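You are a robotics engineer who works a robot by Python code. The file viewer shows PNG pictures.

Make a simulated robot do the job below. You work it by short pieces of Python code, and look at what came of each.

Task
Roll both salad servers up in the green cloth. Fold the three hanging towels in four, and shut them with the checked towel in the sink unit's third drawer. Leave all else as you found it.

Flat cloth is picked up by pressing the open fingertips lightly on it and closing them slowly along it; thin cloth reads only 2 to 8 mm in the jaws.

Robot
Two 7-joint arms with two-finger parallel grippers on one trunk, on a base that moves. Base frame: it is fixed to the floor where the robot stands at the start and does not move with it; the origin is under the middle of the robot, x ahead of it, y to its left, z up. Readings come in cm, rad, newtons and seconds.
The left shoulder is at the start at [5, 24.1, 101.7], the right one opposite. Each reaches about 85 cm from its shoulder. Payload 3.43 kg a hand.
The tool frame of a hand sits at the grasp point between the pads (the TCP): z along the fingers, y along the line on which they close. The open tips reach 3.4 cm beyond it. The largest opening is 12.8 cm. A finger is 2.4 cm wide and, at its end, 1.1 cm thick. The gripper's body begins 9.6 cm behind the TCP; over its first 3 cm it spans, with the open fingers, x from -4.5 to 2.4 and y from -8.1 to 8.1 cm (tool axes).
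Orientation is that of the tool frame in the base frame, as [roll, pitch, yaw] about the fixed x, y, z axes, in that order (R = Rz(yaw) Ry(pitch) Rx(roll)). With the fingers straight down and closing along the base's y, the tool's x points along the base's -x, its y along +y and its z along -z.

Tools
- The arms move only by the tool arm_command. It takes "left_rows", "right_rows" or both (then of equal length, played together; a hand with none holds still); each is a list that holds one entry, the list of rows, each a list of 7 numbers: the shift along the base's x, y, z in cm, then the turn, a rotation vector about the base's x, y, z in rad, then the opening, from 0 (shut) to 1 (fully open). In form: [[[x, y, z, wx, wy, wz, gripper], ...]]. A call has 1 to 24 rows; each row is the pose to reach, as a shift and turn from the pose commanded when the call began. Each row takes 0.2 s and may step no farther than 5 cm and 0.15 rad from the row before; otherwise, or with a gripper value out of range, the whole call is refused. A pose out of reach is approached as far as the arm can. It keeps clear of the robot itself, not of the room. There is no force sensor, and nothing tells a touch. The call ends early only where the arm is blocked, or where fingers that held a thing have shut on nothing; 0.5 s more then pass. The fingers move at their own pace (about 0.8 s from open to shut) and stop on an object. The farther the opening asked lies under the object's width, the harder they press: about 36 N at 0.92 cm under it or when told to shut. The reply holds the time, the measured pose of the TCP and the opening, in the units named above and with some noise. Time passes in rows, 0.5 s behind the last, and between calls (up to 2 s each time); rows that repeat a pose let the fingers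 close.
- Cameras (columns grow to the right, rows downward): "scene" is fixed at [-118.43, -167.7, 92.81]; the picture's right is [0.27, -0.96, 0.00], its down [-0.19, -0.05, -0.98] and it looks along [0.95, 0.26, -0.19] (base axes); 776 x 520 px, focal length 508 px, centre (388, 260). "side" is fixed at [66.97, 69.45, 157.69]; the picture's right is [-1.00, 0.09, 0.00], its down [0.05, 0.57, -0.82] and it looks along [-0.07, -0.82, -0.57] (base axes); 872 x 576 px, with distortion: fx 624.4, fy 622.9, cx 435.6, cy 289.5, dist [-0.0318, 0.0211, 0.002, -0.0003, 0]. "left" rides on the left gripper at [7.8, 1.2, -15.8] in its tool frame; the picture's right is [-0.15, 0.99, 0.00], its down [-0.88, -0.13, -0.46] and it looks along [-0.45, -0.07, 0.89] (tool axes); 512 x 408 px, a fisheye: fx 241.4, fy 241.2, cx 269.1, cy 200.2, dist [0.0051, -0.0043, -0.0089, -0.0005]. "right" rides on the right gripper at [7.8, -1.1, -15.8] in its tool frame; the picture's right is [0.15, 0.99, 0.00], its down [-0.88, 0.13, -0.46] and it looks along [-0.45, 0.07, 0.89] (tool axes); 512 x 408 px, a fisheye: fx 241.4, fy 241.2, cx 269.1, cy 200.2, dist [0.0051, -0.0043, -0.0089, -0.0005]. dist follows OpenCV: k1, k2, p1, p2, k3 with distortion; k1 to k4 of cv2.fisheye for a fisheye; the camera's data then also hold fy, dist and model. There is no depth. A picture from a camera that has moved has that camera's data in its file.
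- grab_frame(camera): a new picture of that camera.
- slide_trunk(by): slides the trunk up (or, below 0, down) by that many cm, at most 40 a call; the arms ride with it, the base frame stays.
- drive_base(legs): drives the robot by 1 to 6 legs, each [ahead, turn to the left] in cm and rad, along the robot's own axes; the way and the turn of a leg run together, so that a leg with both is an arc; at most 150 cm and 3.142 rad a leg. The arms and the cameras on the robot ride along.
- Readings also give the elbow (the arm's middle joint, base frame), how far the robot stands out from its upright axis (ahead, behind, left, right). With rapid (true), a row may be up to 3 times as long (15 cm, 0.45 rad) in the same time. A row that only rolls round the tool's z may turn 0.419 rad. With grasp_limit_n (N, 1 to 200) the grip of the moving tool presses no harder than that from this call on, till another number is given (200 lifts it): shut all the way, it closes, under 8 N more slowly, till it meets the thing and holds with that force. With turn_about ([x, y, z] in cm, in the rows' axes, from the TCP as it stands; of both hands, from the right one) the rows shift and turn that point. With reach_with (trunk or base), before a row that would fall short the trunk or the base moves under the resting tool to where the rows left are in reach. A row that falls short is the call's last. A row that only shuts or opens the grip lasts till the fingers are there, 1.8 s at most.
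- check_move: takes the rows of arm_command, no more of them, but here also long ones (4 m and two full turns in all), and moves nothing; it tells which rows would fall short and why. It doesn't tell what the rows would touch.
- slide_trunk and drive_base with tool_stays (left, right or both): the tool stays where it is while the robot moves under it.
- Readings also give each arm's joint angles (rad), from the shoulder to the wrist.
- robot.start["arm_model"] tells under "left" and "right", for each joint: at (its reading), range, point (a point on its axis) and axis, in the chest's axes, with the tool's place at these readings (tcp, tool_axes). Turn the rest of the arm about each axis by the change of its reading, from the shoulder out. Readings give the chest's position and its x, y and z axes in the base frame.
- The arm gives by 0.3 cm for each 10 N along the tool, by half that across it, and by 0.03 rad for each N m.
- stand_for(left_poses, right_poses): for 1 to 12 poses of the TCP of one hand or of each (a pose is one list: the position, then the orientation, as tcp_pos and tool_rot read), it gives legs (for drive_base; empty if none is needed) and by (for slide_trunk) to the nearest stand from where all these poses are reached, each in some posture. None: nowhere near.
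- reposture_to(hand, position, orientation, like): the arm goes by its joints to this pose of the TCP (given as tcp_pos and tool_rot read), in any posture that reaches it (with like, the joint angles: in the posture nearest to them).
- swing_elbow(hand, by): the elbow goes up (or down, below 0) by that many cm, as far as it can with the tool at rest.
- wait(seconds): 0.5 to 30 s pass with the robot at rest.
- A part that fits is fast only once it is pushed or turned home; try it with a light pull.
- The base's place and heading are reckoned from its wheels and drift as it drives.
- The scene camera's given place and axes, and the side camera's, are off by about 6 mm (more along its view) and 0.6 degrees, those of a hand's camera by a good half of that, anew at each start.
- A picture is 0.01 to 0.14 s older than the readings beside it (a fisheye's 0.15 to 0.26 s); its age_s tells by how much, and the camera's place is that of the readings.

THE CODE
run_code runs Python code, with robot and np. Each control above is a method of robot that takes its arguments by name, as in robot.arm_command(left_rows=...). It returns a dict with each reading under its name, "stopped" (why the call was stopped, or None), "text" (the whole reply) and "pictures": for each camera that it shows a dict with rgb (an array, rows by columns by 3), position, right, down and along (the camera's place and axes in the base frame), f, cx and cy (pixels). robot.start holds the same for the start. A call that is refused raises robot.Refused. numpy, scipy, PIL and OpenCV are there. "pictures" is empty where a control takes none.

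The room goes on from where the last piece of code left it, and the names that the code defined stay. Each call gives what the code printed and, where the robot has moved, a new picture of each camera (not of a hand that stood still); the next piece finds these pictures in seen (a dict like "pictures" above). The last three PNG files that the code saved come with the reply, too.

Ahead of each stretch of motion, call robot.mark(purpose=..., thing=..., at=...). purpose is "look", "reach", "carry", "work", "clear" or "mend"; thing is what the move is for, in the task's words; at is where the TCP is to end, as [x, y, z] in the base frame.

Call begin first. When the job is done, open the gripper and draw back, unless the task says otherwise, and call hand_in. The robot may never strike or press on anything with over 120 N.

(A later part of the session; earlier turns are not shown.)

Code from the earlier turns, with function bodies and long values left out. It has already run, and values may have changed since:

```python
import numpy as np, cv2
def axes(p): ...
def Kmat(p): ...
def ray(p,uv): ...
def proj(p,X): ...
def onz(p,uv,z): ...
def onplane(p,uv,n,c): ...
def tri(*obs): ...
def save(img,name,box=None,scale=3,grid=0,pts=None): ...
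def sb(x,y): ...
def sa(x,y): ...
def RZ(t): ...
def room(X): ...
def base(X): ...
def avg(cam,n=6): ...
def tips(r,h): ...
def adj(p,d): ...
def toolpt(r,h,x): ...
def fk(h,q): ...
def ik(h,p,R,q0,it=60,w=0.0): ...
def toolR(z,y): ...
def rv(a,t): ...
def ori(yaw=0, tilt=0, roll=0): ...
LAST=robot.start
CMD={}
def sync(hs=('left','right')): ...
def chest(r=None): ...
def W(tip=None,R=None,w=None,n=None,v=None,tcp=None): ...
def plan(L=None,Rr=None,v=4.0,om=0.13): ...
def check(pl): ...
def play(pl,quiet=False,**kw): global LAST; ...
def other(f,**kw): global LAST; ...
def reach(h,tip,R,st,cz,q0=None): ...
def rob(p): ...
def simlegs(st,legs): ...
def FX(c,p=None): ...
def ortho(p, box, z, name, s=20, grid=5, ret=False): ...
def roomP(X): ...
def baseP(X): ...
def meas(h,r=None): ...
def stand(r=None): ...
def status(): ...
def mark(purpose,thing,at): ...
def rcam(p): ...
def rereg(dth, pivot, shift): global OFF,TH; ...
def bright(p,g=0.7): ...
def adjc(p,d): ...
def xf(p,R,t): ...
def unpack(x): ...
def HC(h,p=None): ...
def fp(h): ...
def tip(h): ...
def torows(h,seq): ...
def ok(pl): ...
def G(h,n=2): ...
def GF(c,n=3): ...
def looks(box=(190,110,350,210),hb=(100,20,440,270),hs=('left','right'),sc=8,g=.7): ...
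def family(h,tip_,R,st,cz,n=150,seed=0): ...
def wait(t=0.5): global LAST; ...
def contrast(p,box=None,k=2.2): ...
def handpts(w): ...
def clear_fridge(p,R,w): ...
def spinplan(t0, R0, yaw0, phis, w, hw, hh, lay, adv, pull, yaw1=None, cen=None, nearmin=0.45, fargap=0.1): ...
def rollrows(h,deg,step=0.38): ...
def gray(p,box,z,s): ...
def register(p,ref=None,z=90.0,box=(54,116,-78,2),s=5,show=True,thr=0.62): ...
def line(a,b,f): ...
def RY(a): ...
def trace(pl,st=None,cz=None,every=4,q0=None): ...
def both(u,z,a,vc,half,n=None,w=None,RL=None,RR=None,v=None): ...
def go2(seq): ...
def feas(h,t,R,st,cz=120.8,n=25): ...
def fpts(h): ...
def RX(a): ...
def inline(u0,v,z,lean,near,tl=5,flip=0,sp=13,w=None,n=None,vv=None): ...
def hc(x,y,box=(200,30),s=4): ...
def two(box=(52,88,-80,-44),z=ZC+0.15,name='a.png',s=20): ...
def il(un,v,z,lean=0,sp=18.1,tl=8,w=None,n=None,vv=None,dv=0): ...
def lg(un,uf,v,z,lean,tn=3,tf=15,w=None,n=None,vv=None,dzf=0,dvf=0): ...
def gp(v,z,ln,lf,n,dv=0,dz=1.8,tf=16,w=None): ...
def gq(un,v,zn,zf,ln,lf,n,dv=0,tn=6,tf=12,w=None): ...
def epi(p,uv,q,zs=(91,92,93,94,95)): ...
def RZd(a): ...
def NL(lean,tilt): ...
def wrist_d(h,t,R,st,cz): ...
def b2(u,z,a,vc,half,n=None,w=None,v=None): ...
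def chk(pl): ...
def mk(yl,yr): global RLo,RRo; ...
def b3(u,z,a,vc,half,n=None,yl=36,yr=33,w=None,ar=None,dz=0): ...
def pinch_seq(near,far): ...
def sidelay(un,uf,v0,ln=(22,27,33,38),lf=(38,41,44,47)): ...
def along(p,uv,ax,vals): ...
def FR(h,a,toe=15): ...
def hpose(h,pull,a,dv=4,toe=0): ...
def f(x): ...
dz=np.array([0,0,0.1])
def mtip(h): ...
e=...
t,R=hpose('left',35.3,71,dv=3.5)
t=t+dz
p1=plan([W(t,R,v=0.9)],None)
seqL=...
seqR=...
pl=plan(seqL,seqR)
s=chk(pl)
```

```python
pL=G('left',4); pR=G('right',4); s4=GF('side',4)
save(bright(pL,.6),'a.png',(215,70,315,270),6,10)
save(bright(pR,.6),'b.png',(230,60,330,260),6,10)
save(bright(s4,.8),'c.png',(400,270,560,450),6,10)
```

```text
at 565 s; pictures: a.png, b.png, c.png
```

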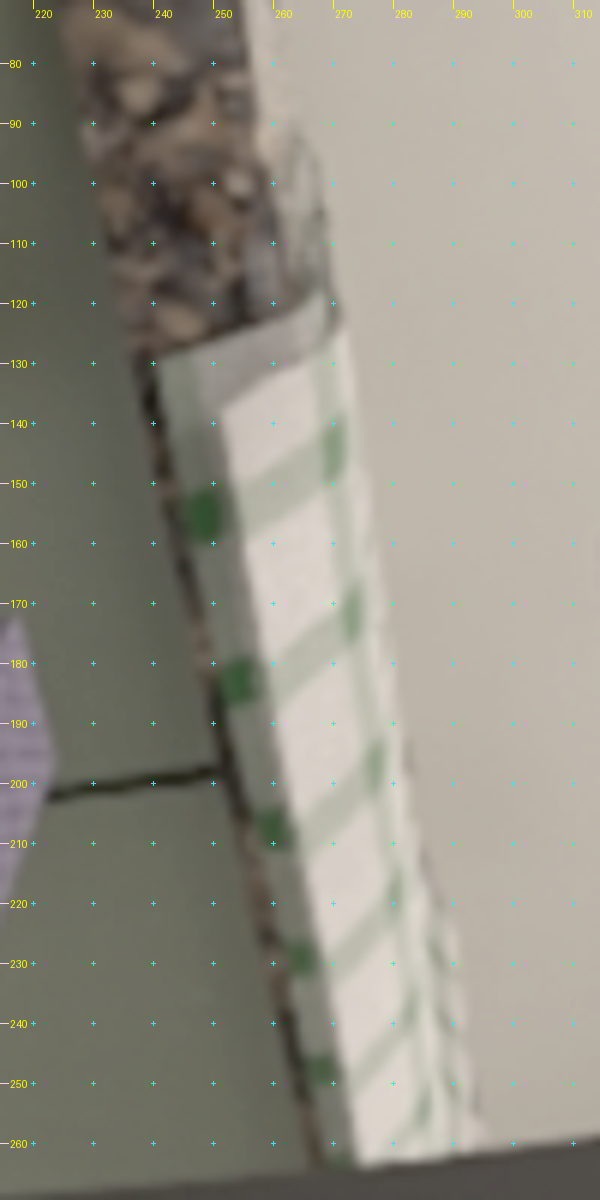

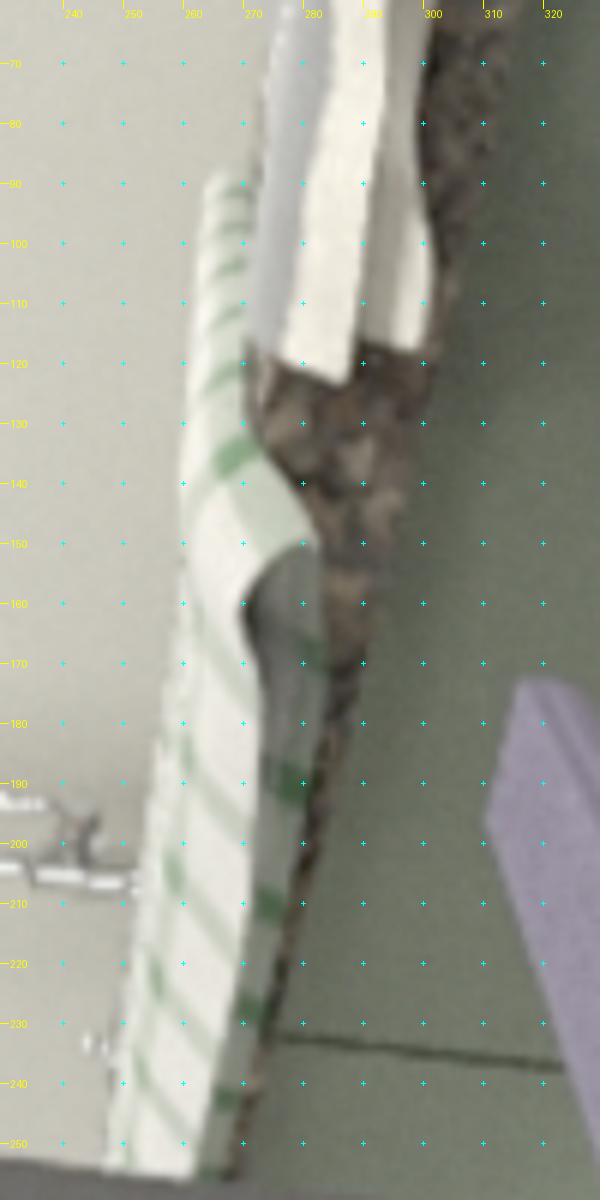

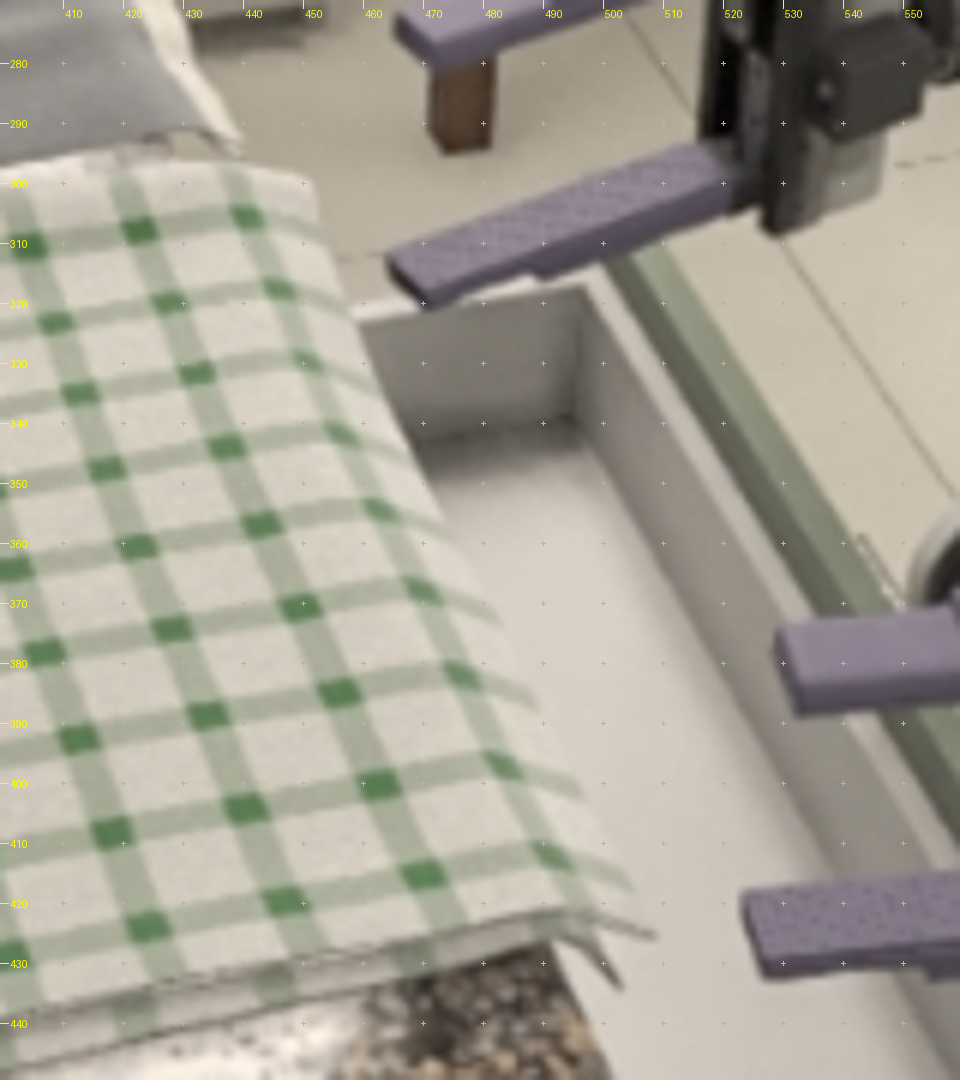

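```python
print('lower L',tri((pL,(240.5,129.5)),(s4,(503,434.5))))
print('upper L',tri((pL,(251.5,138)),(s4,(508.5,425.5))))
print('slab top edge (side)',onz(s4,(492,430),91),onz(s4,(501,449),91))
for uv in ((256,72),(225,72),(236,128)): print('slab',onplane(pL,uv,np.array([1.,0,0]),54.5))
for uv in ((282.5,150),(270,161),(284,175),(273,180),(276,220),(269,220)): print('R',uv,[np.round(onplane(pR,uv,np.array([1.,0,0]),u),1) for u in (51.5,52.5)])
print('grey L upper',tri((pR,(287,123.5)),(s4,(439.5,292.5))),'lower',tri((pR,(300,118)),(s4,(439.5,295))))
print('drawer corner top',onz(s4,(497,317),55.3),'floor corner',onplane(s4,(495,339),np.array([0,1.,0]),-69.1))
```

```text
lower L (array([52.34, -1.45, 88.75]), [0.02, 0.02])
upper L (array([51.3 , -2.11, 89.73]), [0.06, 0.06])
slab top edge (side) [54.42 -0.77 91.  ] [54.42  2.84 91.  ]
slab [54.5   3.65 91.05]
slab [54.5   4.22 88.05]
slab [54.5  -1.89 88.  ]
R (282.5, 150) [array([ 51.5, -33.8,  89.9]), array([ 52.5, -33.2,  89.8])]
R (270, 161) [array([ 51.5, -32.3,  90.9]), array([ 52.5, -31.6,  90.8])]
R (284, 175) [array([ 51.5, -30.8,  89.2]), array([ 52.5, -30. ,  89. ])]
R (273, 180) [array([ 51.5, -29.9,  90.2]), array([ 52.5, -29.1,  90.1])]
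R (276, 220) [array([ 51.5, -23.8,  88.9]), array([ 52.5, -22.7,  88.7])]
R (269, 220) [array([ 51.5, -23.6,  89.8]), array([ 52.5, -22.6,  89.7])]
grey L upper (array([ 51.82, -36.64,  90.05]), [0.16, 0.16]) lower (array([ 51.62, -37.44,  88.94]), [0.09, 0.09])
drawer corner top [ 26.07 -69.13  55.3 ] floor corner [ 26.18 -69.1   47.63]
at 565 s; pictures: none, as the robot has not moved
```

```python
mark('reach','checked towel',(50.4,-4.2,91))
pl=go2([(W((53.85,-4.3,91.0),FR('left',0,8),v=2.5),W((53.75,-31.0,91.0),FR('right',0,15),v=2.5)),(W(n=1),W(n=1)),(W(w=0,n=1),W(w=0,n=1)),(W(n=1),W(n=1))])
s=chk(pl); print(s)
if 'every row' in s: play(pl)
looks(box=(400,250,560,450),hb=(170,80,370,270),sc=5)
```

```text
6 rows: every row is in reach
left tip [53.75 -4.28 90.98] err [-0.1   0.02 -0.03] rot err [-0.003, -0.003, -0.001] w 1.27 q [ 1.72  1.45 -2.12  1.79 -1.14 -0.45  1.12] elbow [  0.   7. 103.]
right tip [ 53.85 -31.02  91.18] err [ 0.09 -0.01  0.15] rot err [-0.001, -0.009, -0.002] w 0.43 q [ 1.42 -0.09 -1.79  1.43 -0.2  -1.3   0.23] elbow [ 25. -67.  98.]
t 569.2 stand [-10.196, -47.569, -0.002] chest z 102.93 out [64.0, 28.0, 60.0, 30.0] stopped None
at 569 s; pictures: scene, right, left, side, h.png, s.png
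```

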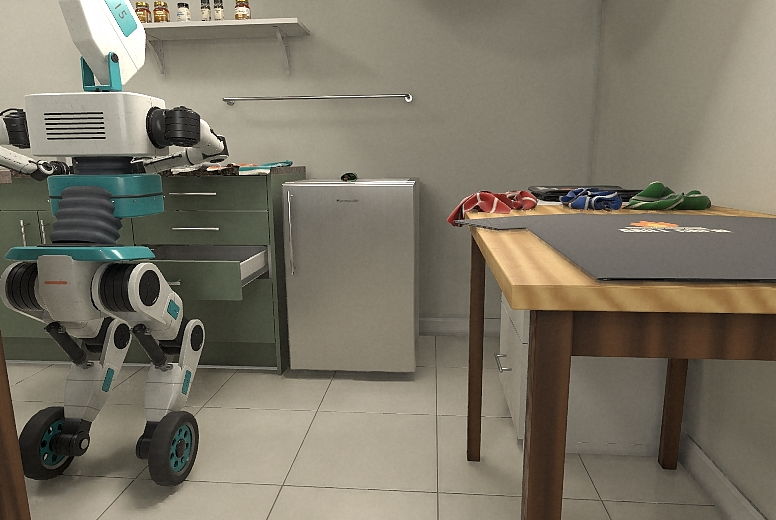

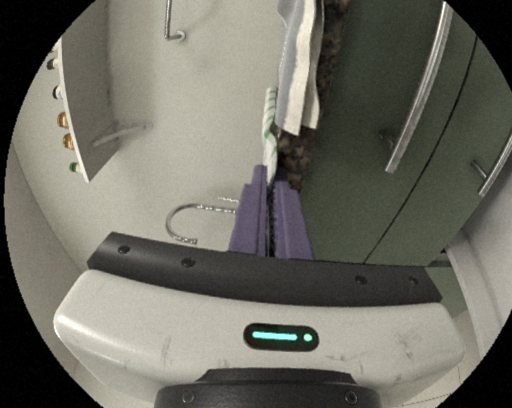

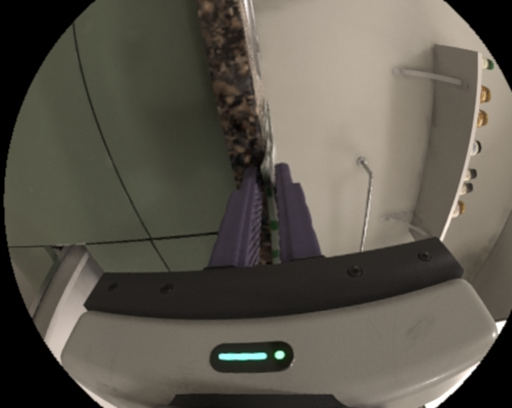

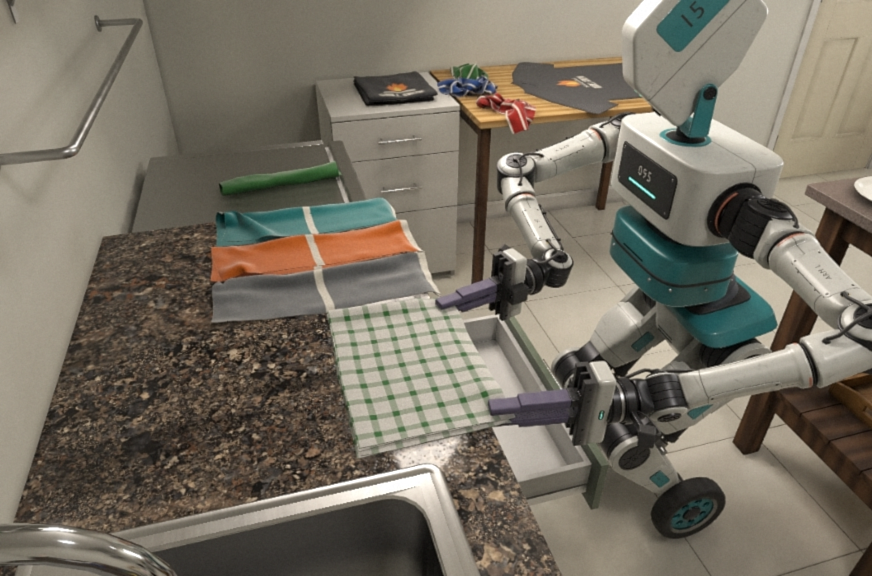

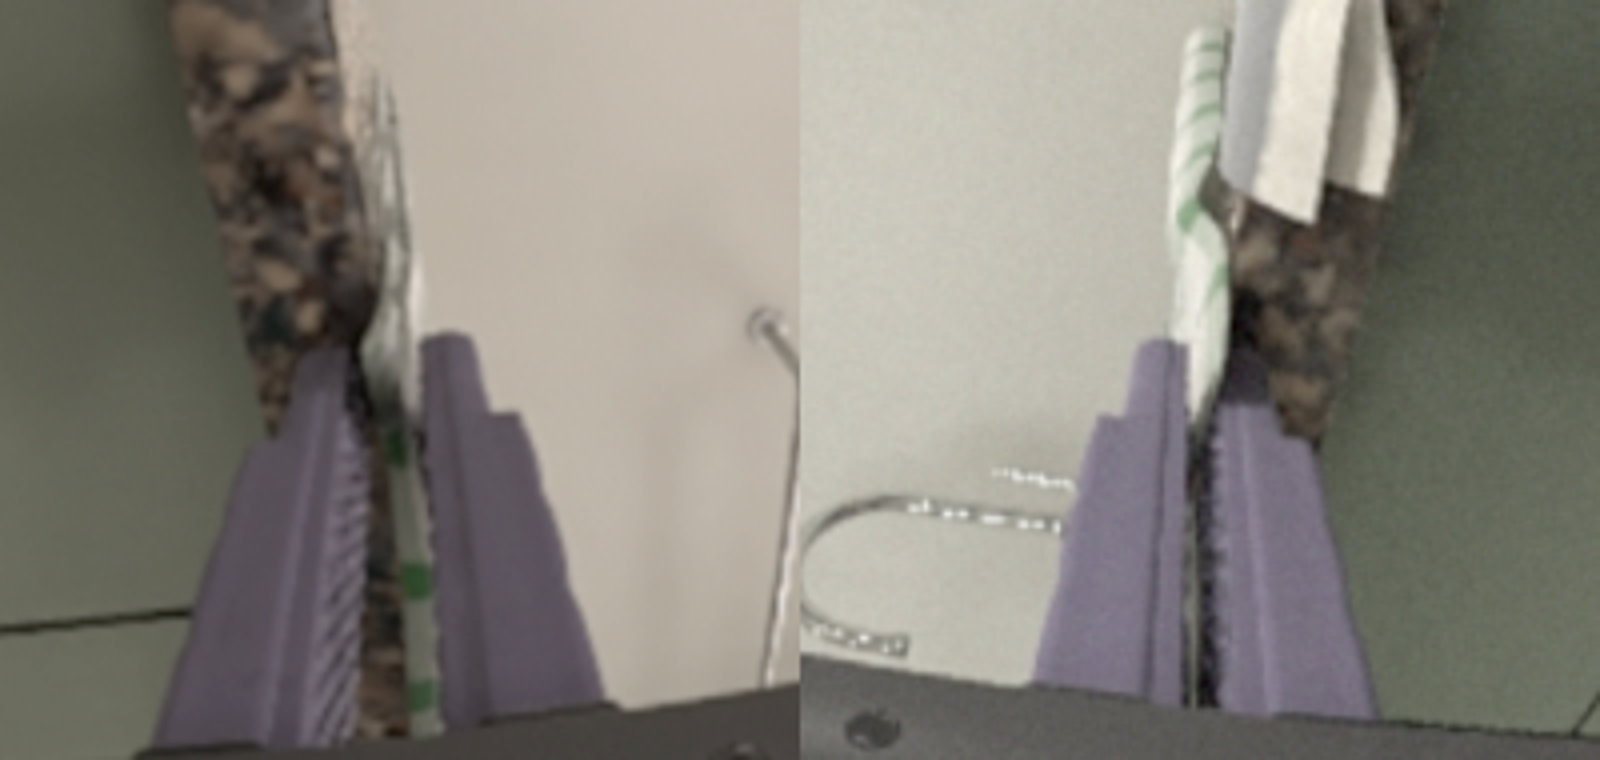

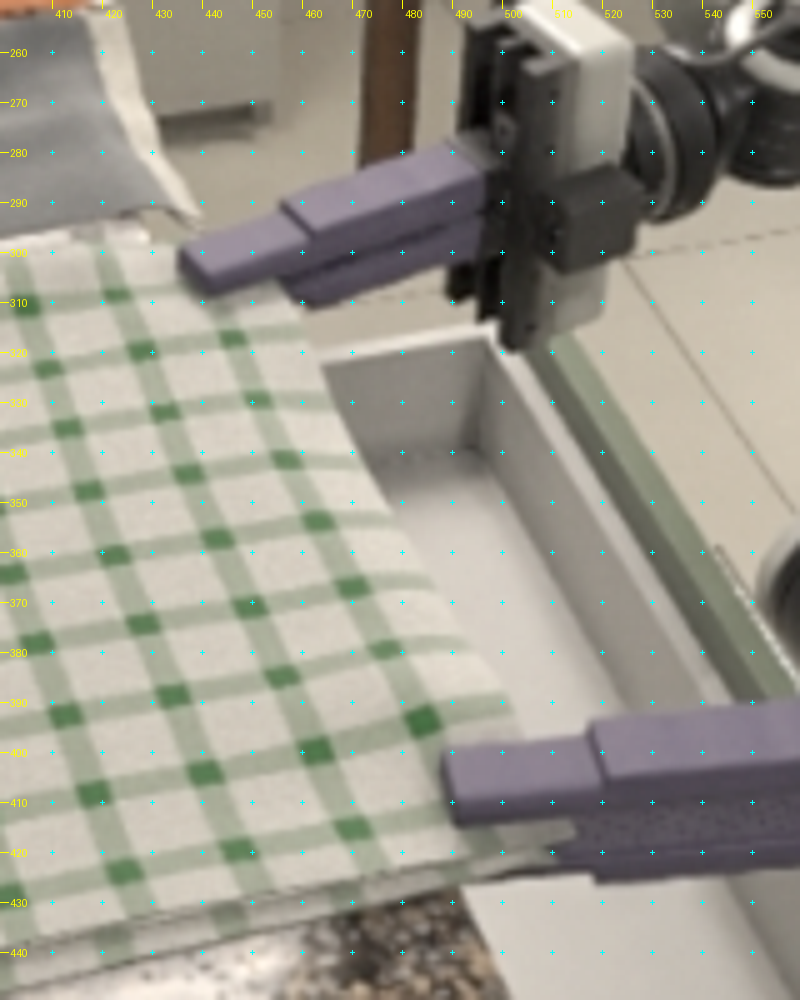

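```python
r=robot.grab_frame(camera='left'); print({k:r[k] for k in r if 'grip' in k or k=='time'})
pL=G('left',4); save(bright(pL,.55),'a.png',(230,120,320,230),10,10,pts=proj(pL,np.array([[54.45,v,z] for v in (2,0,-1.5) for z in (88,91)])))
```

```text
{}
at 569 s; pictures: a.png
```

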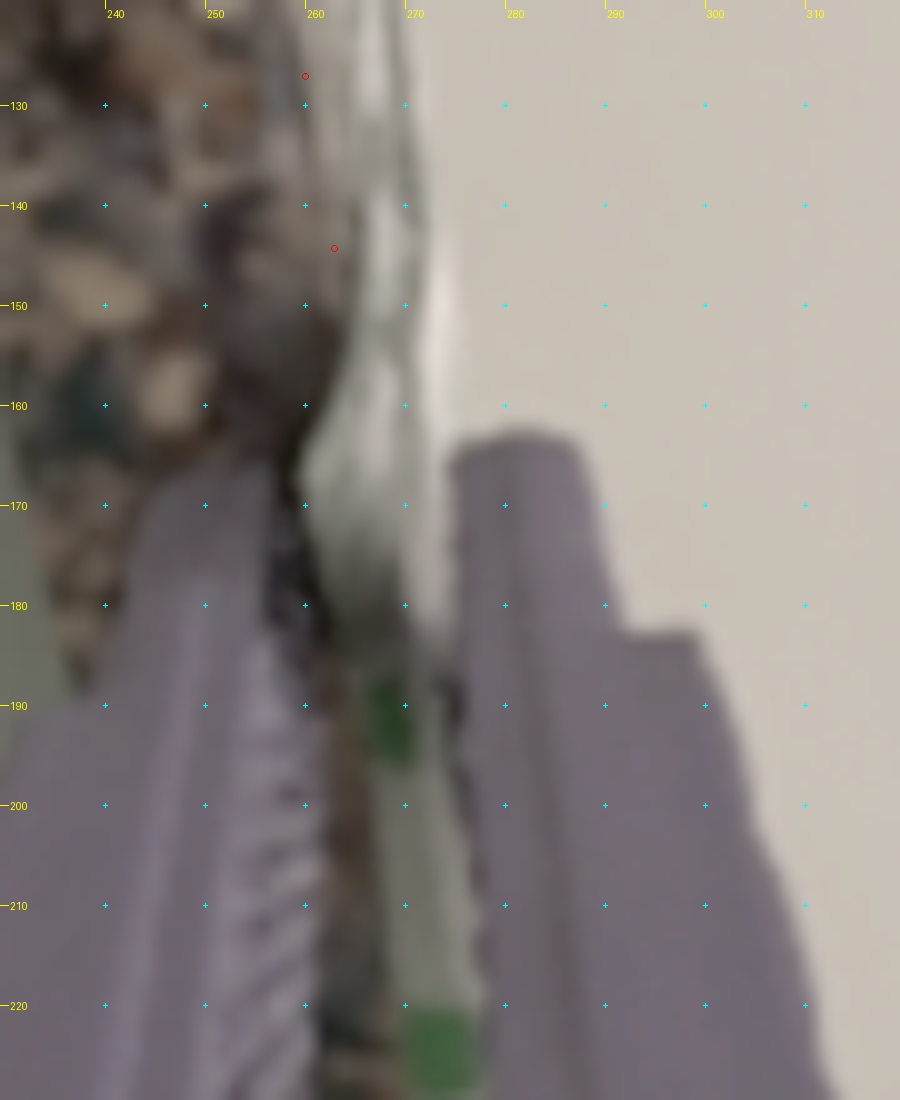

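```python
mark('carry','checked towel',(31,-22.5,52))
d=np.array([-0.9,0,0.3])
play(go2([(W(tip('left')+d,v=0.5),W(tip('right')+d,v=0.5)),(W(n=1),W(n=1))]))
looks(box=None,hb=(200,110,340,240))
```

```text
left tip [52.85 -4.26 91.26] err [-0.1   0.04 -0.05] rot err [-0.003, -0.003, -0.001] w 1.27 q [ 1.72  1.48 -2.11  1.82 -1.14 -0.44  1.09] elbow [ -1.   7. 103.]
right tip [ 52.89 -31.06  91.26] err [ 0.04 -0.06 -0.06] rot err [-0.001, -0.005, -0.002] w 0.43 q [ 1.42 -0.08 -1.78  1.47 -0.19 -1.32  0.22] elbow [ 25. -67.  98.]
t 570.0 stand [-10.196, -47.569, -0.002] chest z 102.92 out [63.0, 28.0, 61.0, 30.0] stopped None
at 570 s; pictures: scene, right, left, side, h.png
```

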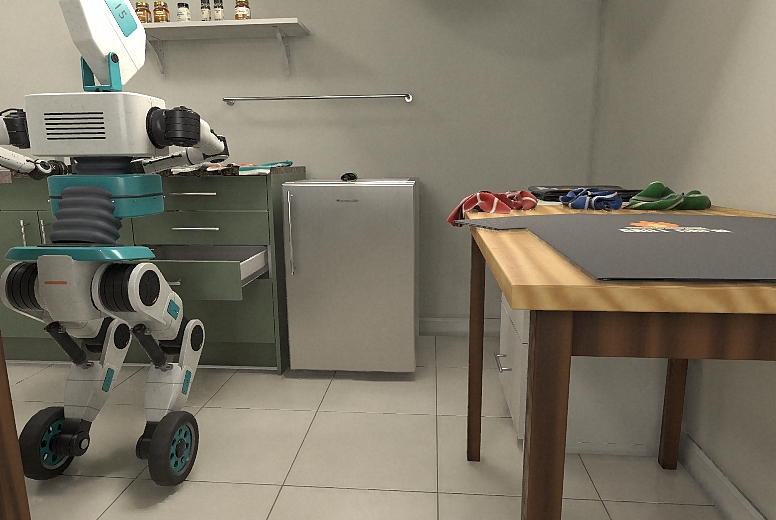

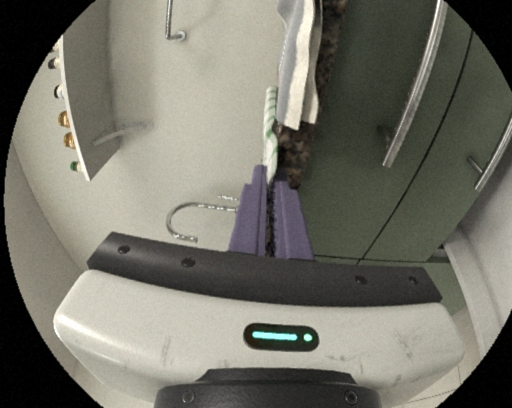

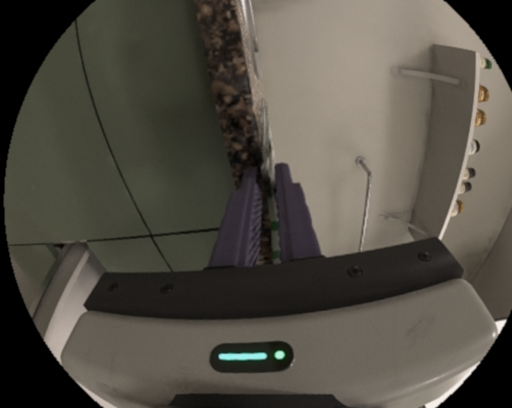

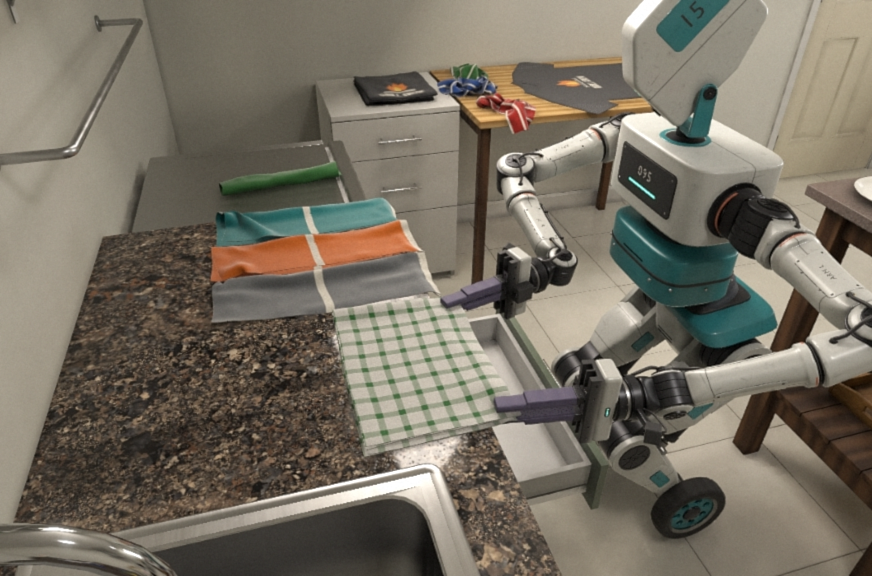

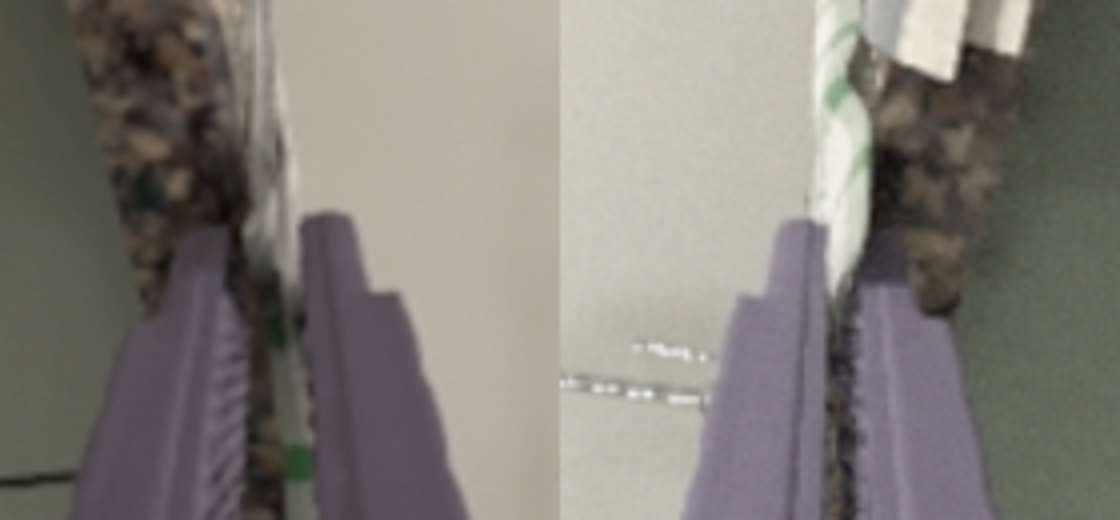

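```python
def pair(u,vl,z,a,gap,tl=15,tr=15,**k):
    return (W((u,vl,z),FR('left',a,tl),**k),W((u,vl-gap,z),FR('right',a,tr),**k))
g=26.6
seq=[pair(50.5,-4.3,95,9,g,8,v=2),pair(48,-4.3,102,26,g,8,v=2.5),pair(46.8,-4.3,107.5,40,g,8,v=2),pair(44.5,-4.5,109,46,g,8,v=1.5),pair(42.5,-7,104,48,g,8,v=2.5),pair(42,-15,89,50,g,8,v=3.5),pair(44.5,-21.5,76,52,g,8,v=3),pair(46.5,-22.6,71.5,52,g,8,v=1.6),(W(n=1),W(n=1))]
pl=go2(seq); print(len(pl['left'])); s=chk(pl); print(s)
if 'every row' in s: play(pl)
looks(box=(400,200,620,500),hb=(60,0,460,280),sc=4)
```

```text
31
31 rows: every row is in reach
left tip [ 46.46 -22.55  71.43] err [-0.05  0.05 -0.08] rot err [-0.002, -0.003, 0.003] w 1.25 q [ 1.34  1.09 -1.64  1.98  0.82 -0.88 -0.46] elbow [10.  3. 99.]
right tip [ 46.54 -49.22  71.52] err [ 0.04 -0.02  0.01] rot err [0.001, -0.002, -0.001] w 0.41 q [ 1.11  0.49 -1.37  1.83  0.61 -1.2  -0.29] elbow [ 20. -84.  91.]
t 578.4 stand [-10.196, -47.569, -0.002] chest z 102.81 out [58.0, 28.0, 57.0, 43.0] stopped None
at 578 s; pictures: scene, right, left, side, h.png, s.png
```

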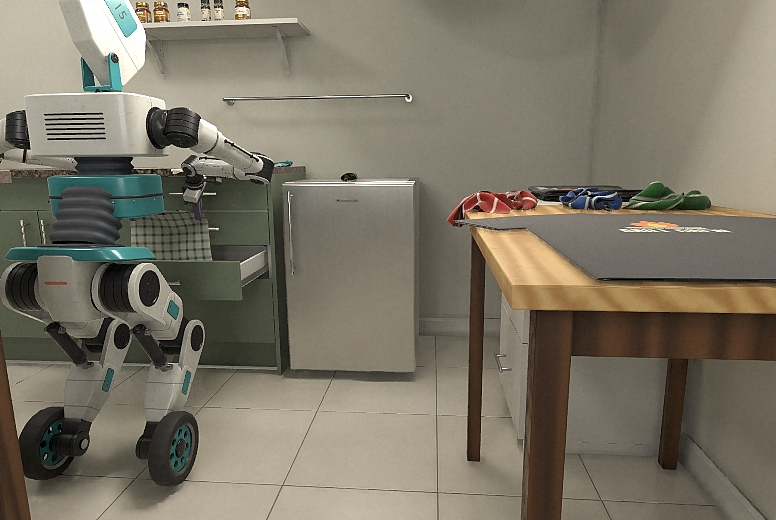

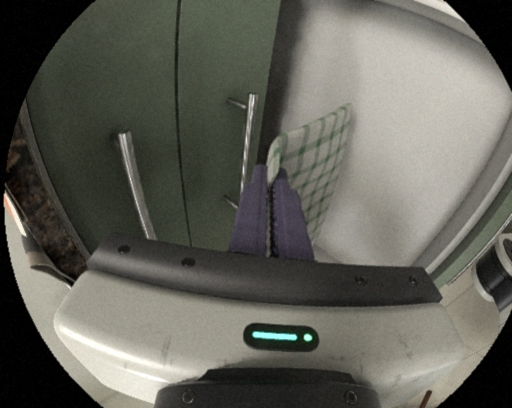

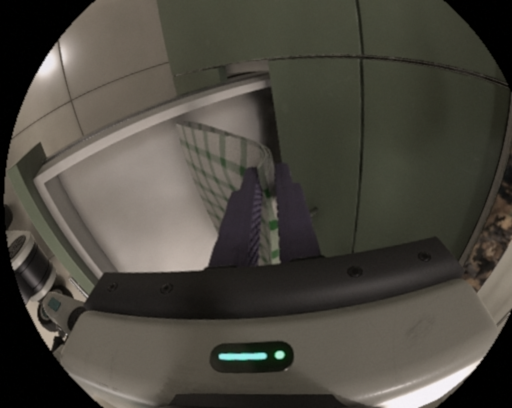

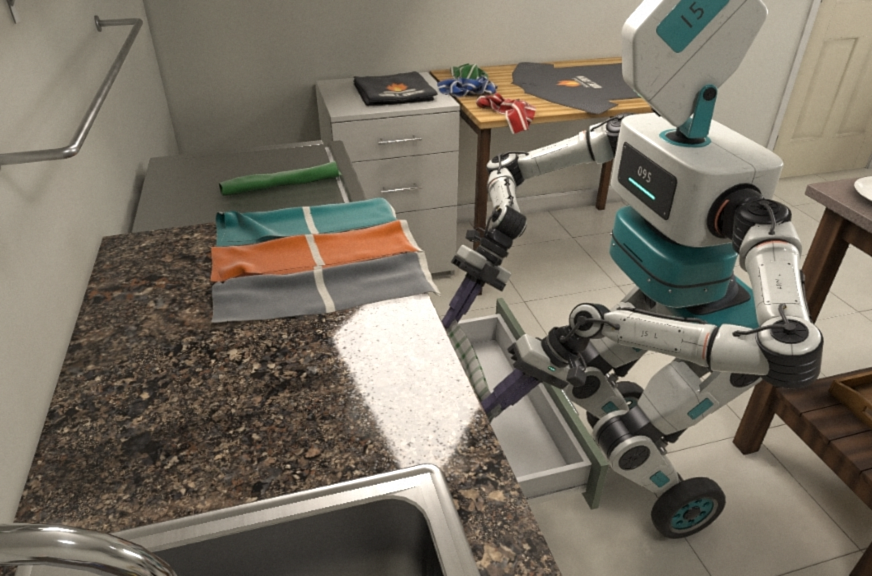

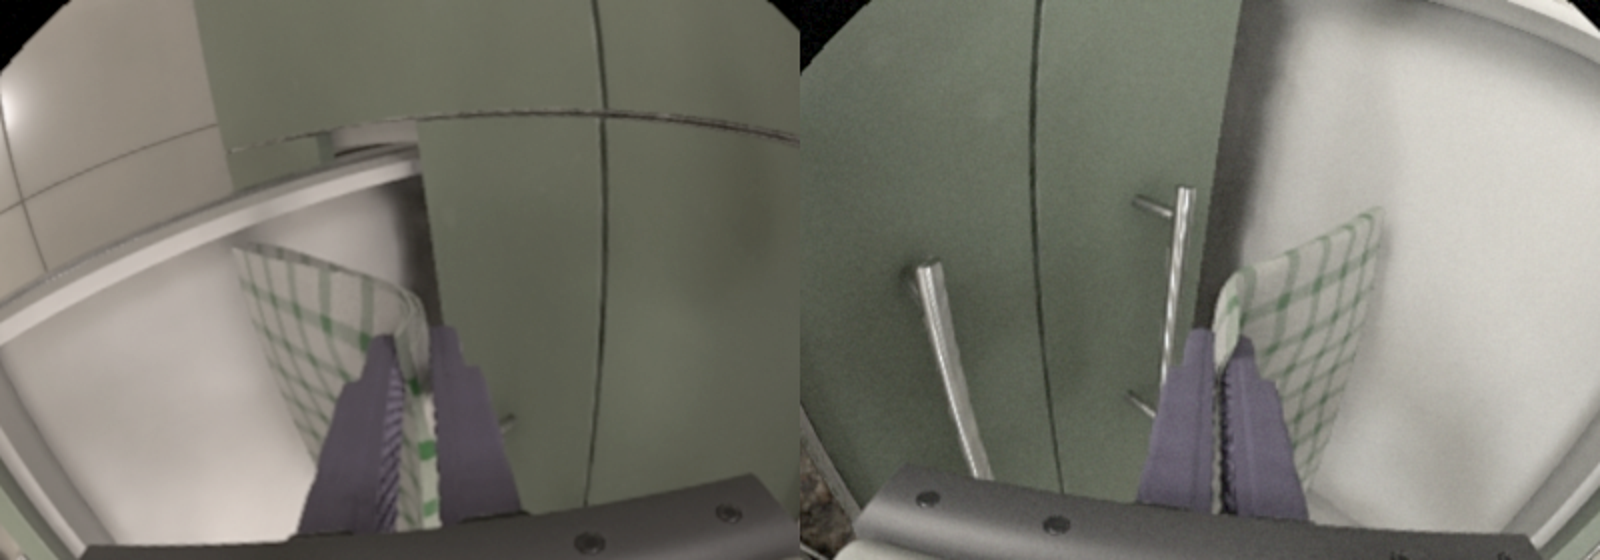

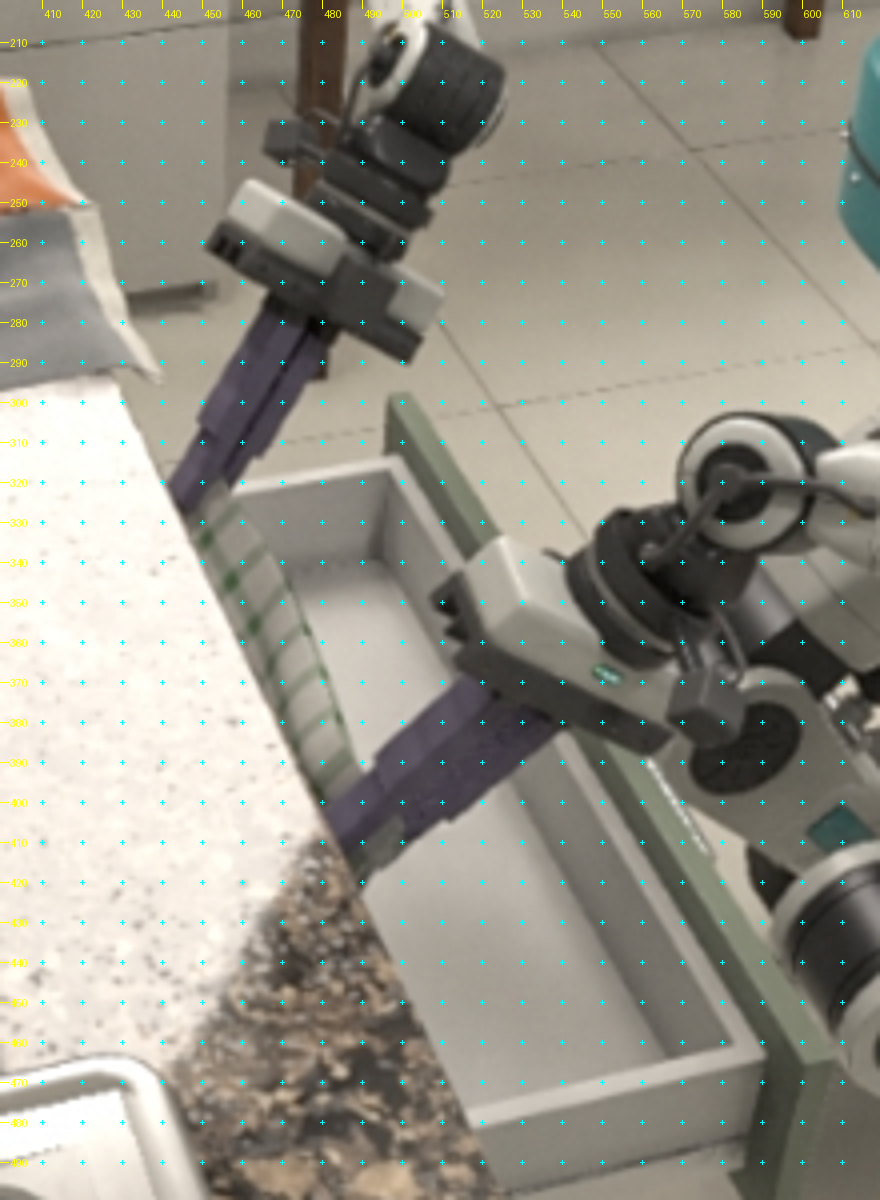

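```python
pL=G('left',3); pR=G('right',3); c4=GF('scene',3); s4=GF('side',3)
for v in (-19.3,-19.8,-20.5): print('L',onplane(pL,(176.5,123.5),np.array([0,1.,0]),v))
for v in (-52,-52.6,-53.2): print('R',onplane(pR,(350,102),np.array([0,1.,0]),v))
save(bright(pL,.6),'a.png',(10,60,300,290),4,20)
save(bright(pR,.6),'b.png',(250,0,512,280),4,20)
```

```text
L [ 44.92 -19.3   54.84]
L [ 45.55 -19.8   52.55]
L [ 46.42 -20.5   49.34]
R [ 49.2  -52.    49.08]
R [ 48.45 -52.6   51.31]
R [ 47.71 -53.2   53.54]
at 578 s; pictures: a.png, b.png
```

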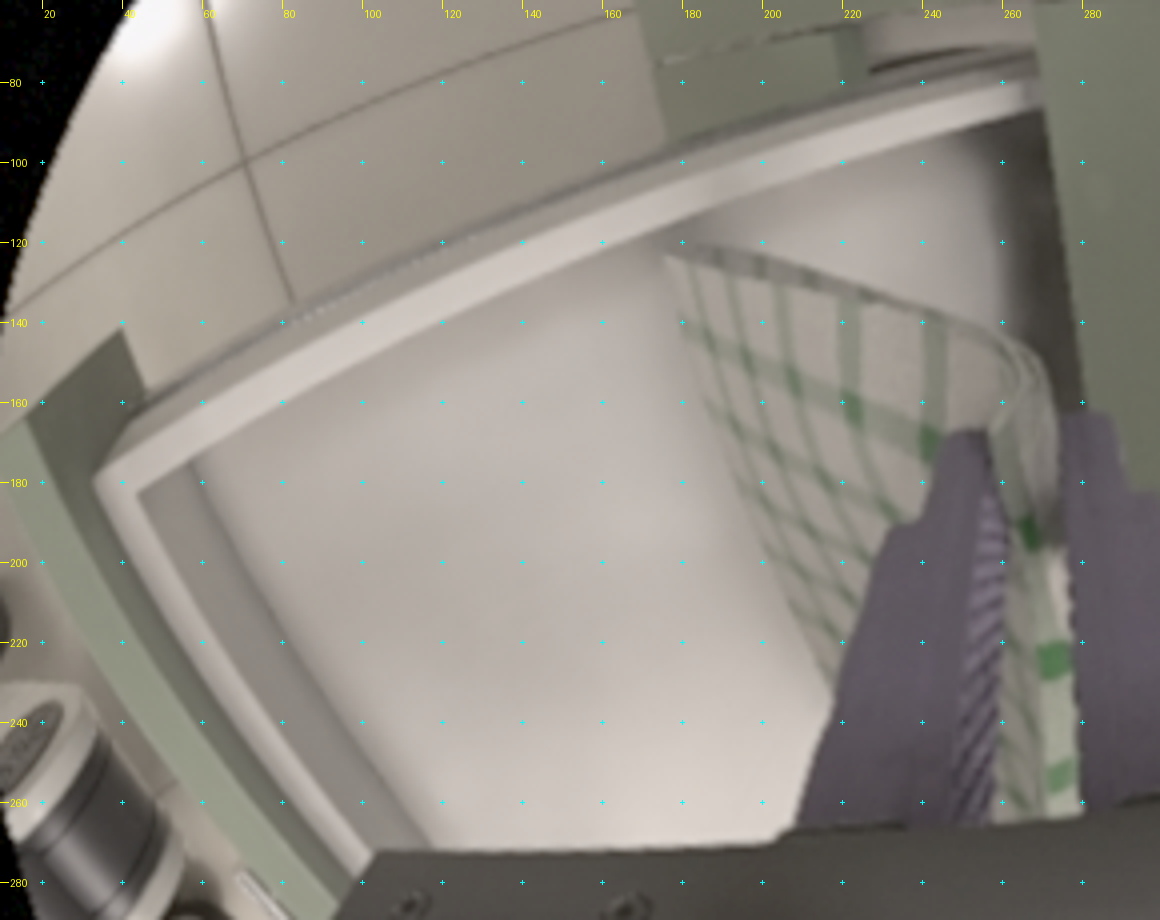

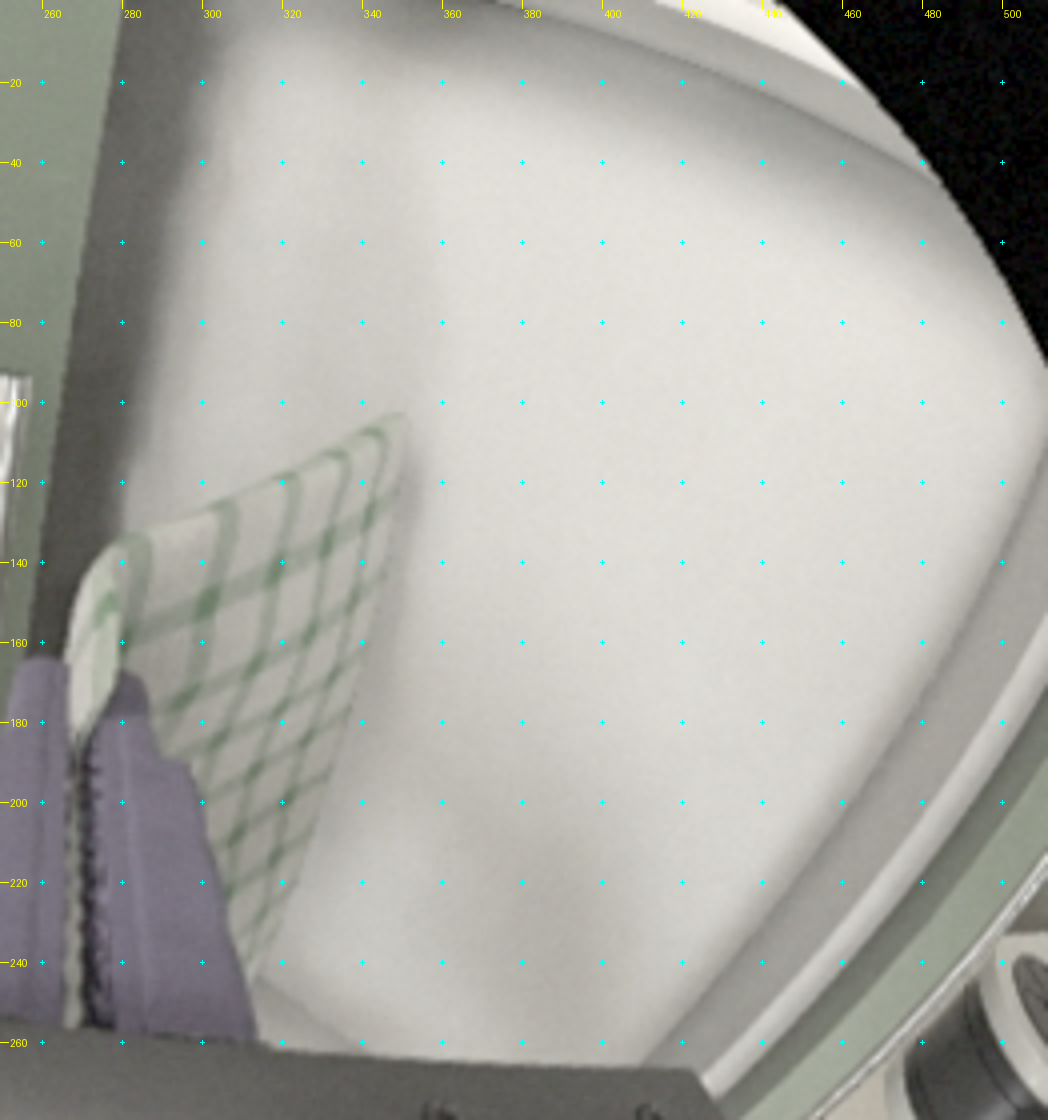

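```python
print('rim L',onz(pL,(43.5,183),55.3),onz(pL,(100,277),55.3),onz(pL,(160,118.5),55.3), 'rim R',onz(pR,(425,267),55.3),onz(pR,(510,163),55.3),onz(pR,(465,23),55.3))
print('rim corner tri',tri((pL,(43.5,183)),(s4,(582,460))))
for uv in ((57,175),(117,270)): print('L',onplane(pL,uv,np.array([1.,0,0]),26.15))
for uv in ((410,263),(460,192),(510,110)): print('R',onplane(pR,uv,np.array([1.,0,0]),26.15))
for uv in ((420,14),(480,41)): print('Rw',onplane(pR,uv,np.array([0,1.,0]),-69.1))
for uv in ((316,244),(338,259)): print('Lw from R',onplane(pR,uv,np.array([0,1.,0]),-18.2))
```

```text
rim L [ 25.81 -18.25  55.3 ] [ 25.03 -34.36  55.3 ] [ 42.89 -17.76  55.3 ] rim R [ 25.97 -36.97  55.3 ] [ 25.31 -57.4   55.3 ] [ 36.54 -69.33  55.3 ]
rim corner tri (array([ 25.92, -18.3 ,  55.21]), [0.14, 0.14])
L [ 26.15 -19.6   48.55]
L [ 26.15 -39.9   48.38]
R [ 26.15 -29.28  47.56]
R [ 26.15 -46.07  44.13]
R [ 26.15 -63.01  47.68]
Rw [ 42.78 -69.1   49.23]
Rw [ 33.97 -69.1   50.72]
Lw from R [ 45.89 -18.2   47.78]
Lw from R [ 39.47 -18.2   47.72]
at 578 s; pictures: none, as the robot has not moved
```

```python
ZF=47.8
OBS={'front':((22.9,-73.6,44),(24.7,-13.7,58.8)),'inner':((24.6,-70.5,46),(25.95,-16.9,55.3)),'wallL':((24.6,-18.2,46),(60,-16.9,55.3)),'wallR':((24.6,-70.5,46),(60,-69.1,55.3)),'floor':((24,-70,45),(70,-17,ZF)),
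'cab':((58.2,-76,58.9),(100,40,88)),'h2':((53.6,-53.7,65.6),(58.2,-33.5,66.8)),'h1':((53.6,-53.7,80.4),(58.2,-33.5,81.6)),'slab':((54.45,-75.7,88),(116,60,91)),'fridge':((56.3,-140,0),(110,-79.5,86)),'fh':((51.2,-85.3,47),(56.3,-83.9,80))}
def handpts(w):
    P=[]
    for s in (-1,1):
        for x in (-1.2,1.2):
            for z in np.arange(0,13.1,1.0):
                th=1.1 if z<3.5 else 2.0
                P+= [(x,s*w/2,-z),(x,s*(w/2+th),-z)]
    for x in (-4.5,-1,2.4):
        for y in np.linspace(-8.1,8.1,17):
            for z in (13,14.5,16,18): P.append((x,y,-z))
    for a in np.arange(0,6.28,0.4):
        for z in (20,23,26,29): P.append((4.2*np.cos(a),4.2*np.sin(a),-z))
    for x in (6,9.5):
        for y in (-2.5,2.5):
            for z in (17.5,21.5): P.append((x,y,-z))
    return np.array(P)
def clear(pl,w=0.5,skip=()):
    out={}; H=handpts(w)
    for h in pl:
        for i,(p,R,g) in enumerate(pl[h]):
            X=p+3.4*R[:,2]+H@R.T
            for k,(a,b) in OBS.items():
                if k in skip: continue
                d=np.linalg.norm(np.maximum(np.maximum(np.array(a)-X,X-np.array(b)),0),axis=1).min()
                if d<out.get((h,k),(3,))[0]: out[(h,k)]=(round(float(d),1),i)
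    return out
seq=[pair(50.3,-22.5,70.3,52,g,8,v=1.4),pair(50.4,-22.5,68.8,52,g,8,v=1.0),pair(46.5,-22.5,66.5,52,g,8,v=1.6),pair(41,-22.5,63,57,g,8,v=2.2),pair(36,-22.5,57.5,66,g,8,v=2.2),pair(33,-22.5,52.6,76,g,8,v=2),pair(31.6,-22.5,49.8,81,g,8,v=1.2),(W(n=1),W(n=1))]
pl=go2(seq); print(len(pl['left']),clear(pl,1.3)); s=chk(pl); print(s)
if 'every row' in s: play(pl)
looks(box=(420,260,640,520),hb=(20,0,500,280),sc=4)
```

```text
22 {('left', 'wallL'): (2.3, 21), ('left', 'front'): (2.3, 21), ('left', 'inner'): (2.1, 21), ('left', 'floor'): (1.6, 21), ('right', 'front'): (1.7, 21), ('right', 'inner'): (2.1, 21), ('right', 'floor'): (1.4, 20)}
22 rows: every row is in reach
left tip [ 31.58 -22.49  49.77] err [-0.03  0.02 -0.04] rot err [-0.002, -0.004, -0.001] w 0.43 q [ 1.08  0.95 -1.83  1.74  1.04 -0.79 -0.57] elbow [12.  1. 93.]
right tip [ 31.67 -49.17  49.77] err [ 0.06 -0.07 -0.03] rot err [-0.001, -0.002, 0.0] w 0.41 q [ 0.83  0.43 -1.51  1.6   0.82 -1.05 -0.34] elbow [ 16. -83.  83.]
t 584.0 stand [-10.196, -47.569, -0.002] chest z 102.86 out [46.0, 28.0, 55.0, 41.0] stopped None
at 584 s; pictures: scene, right, left, side, h.png, s.png
```

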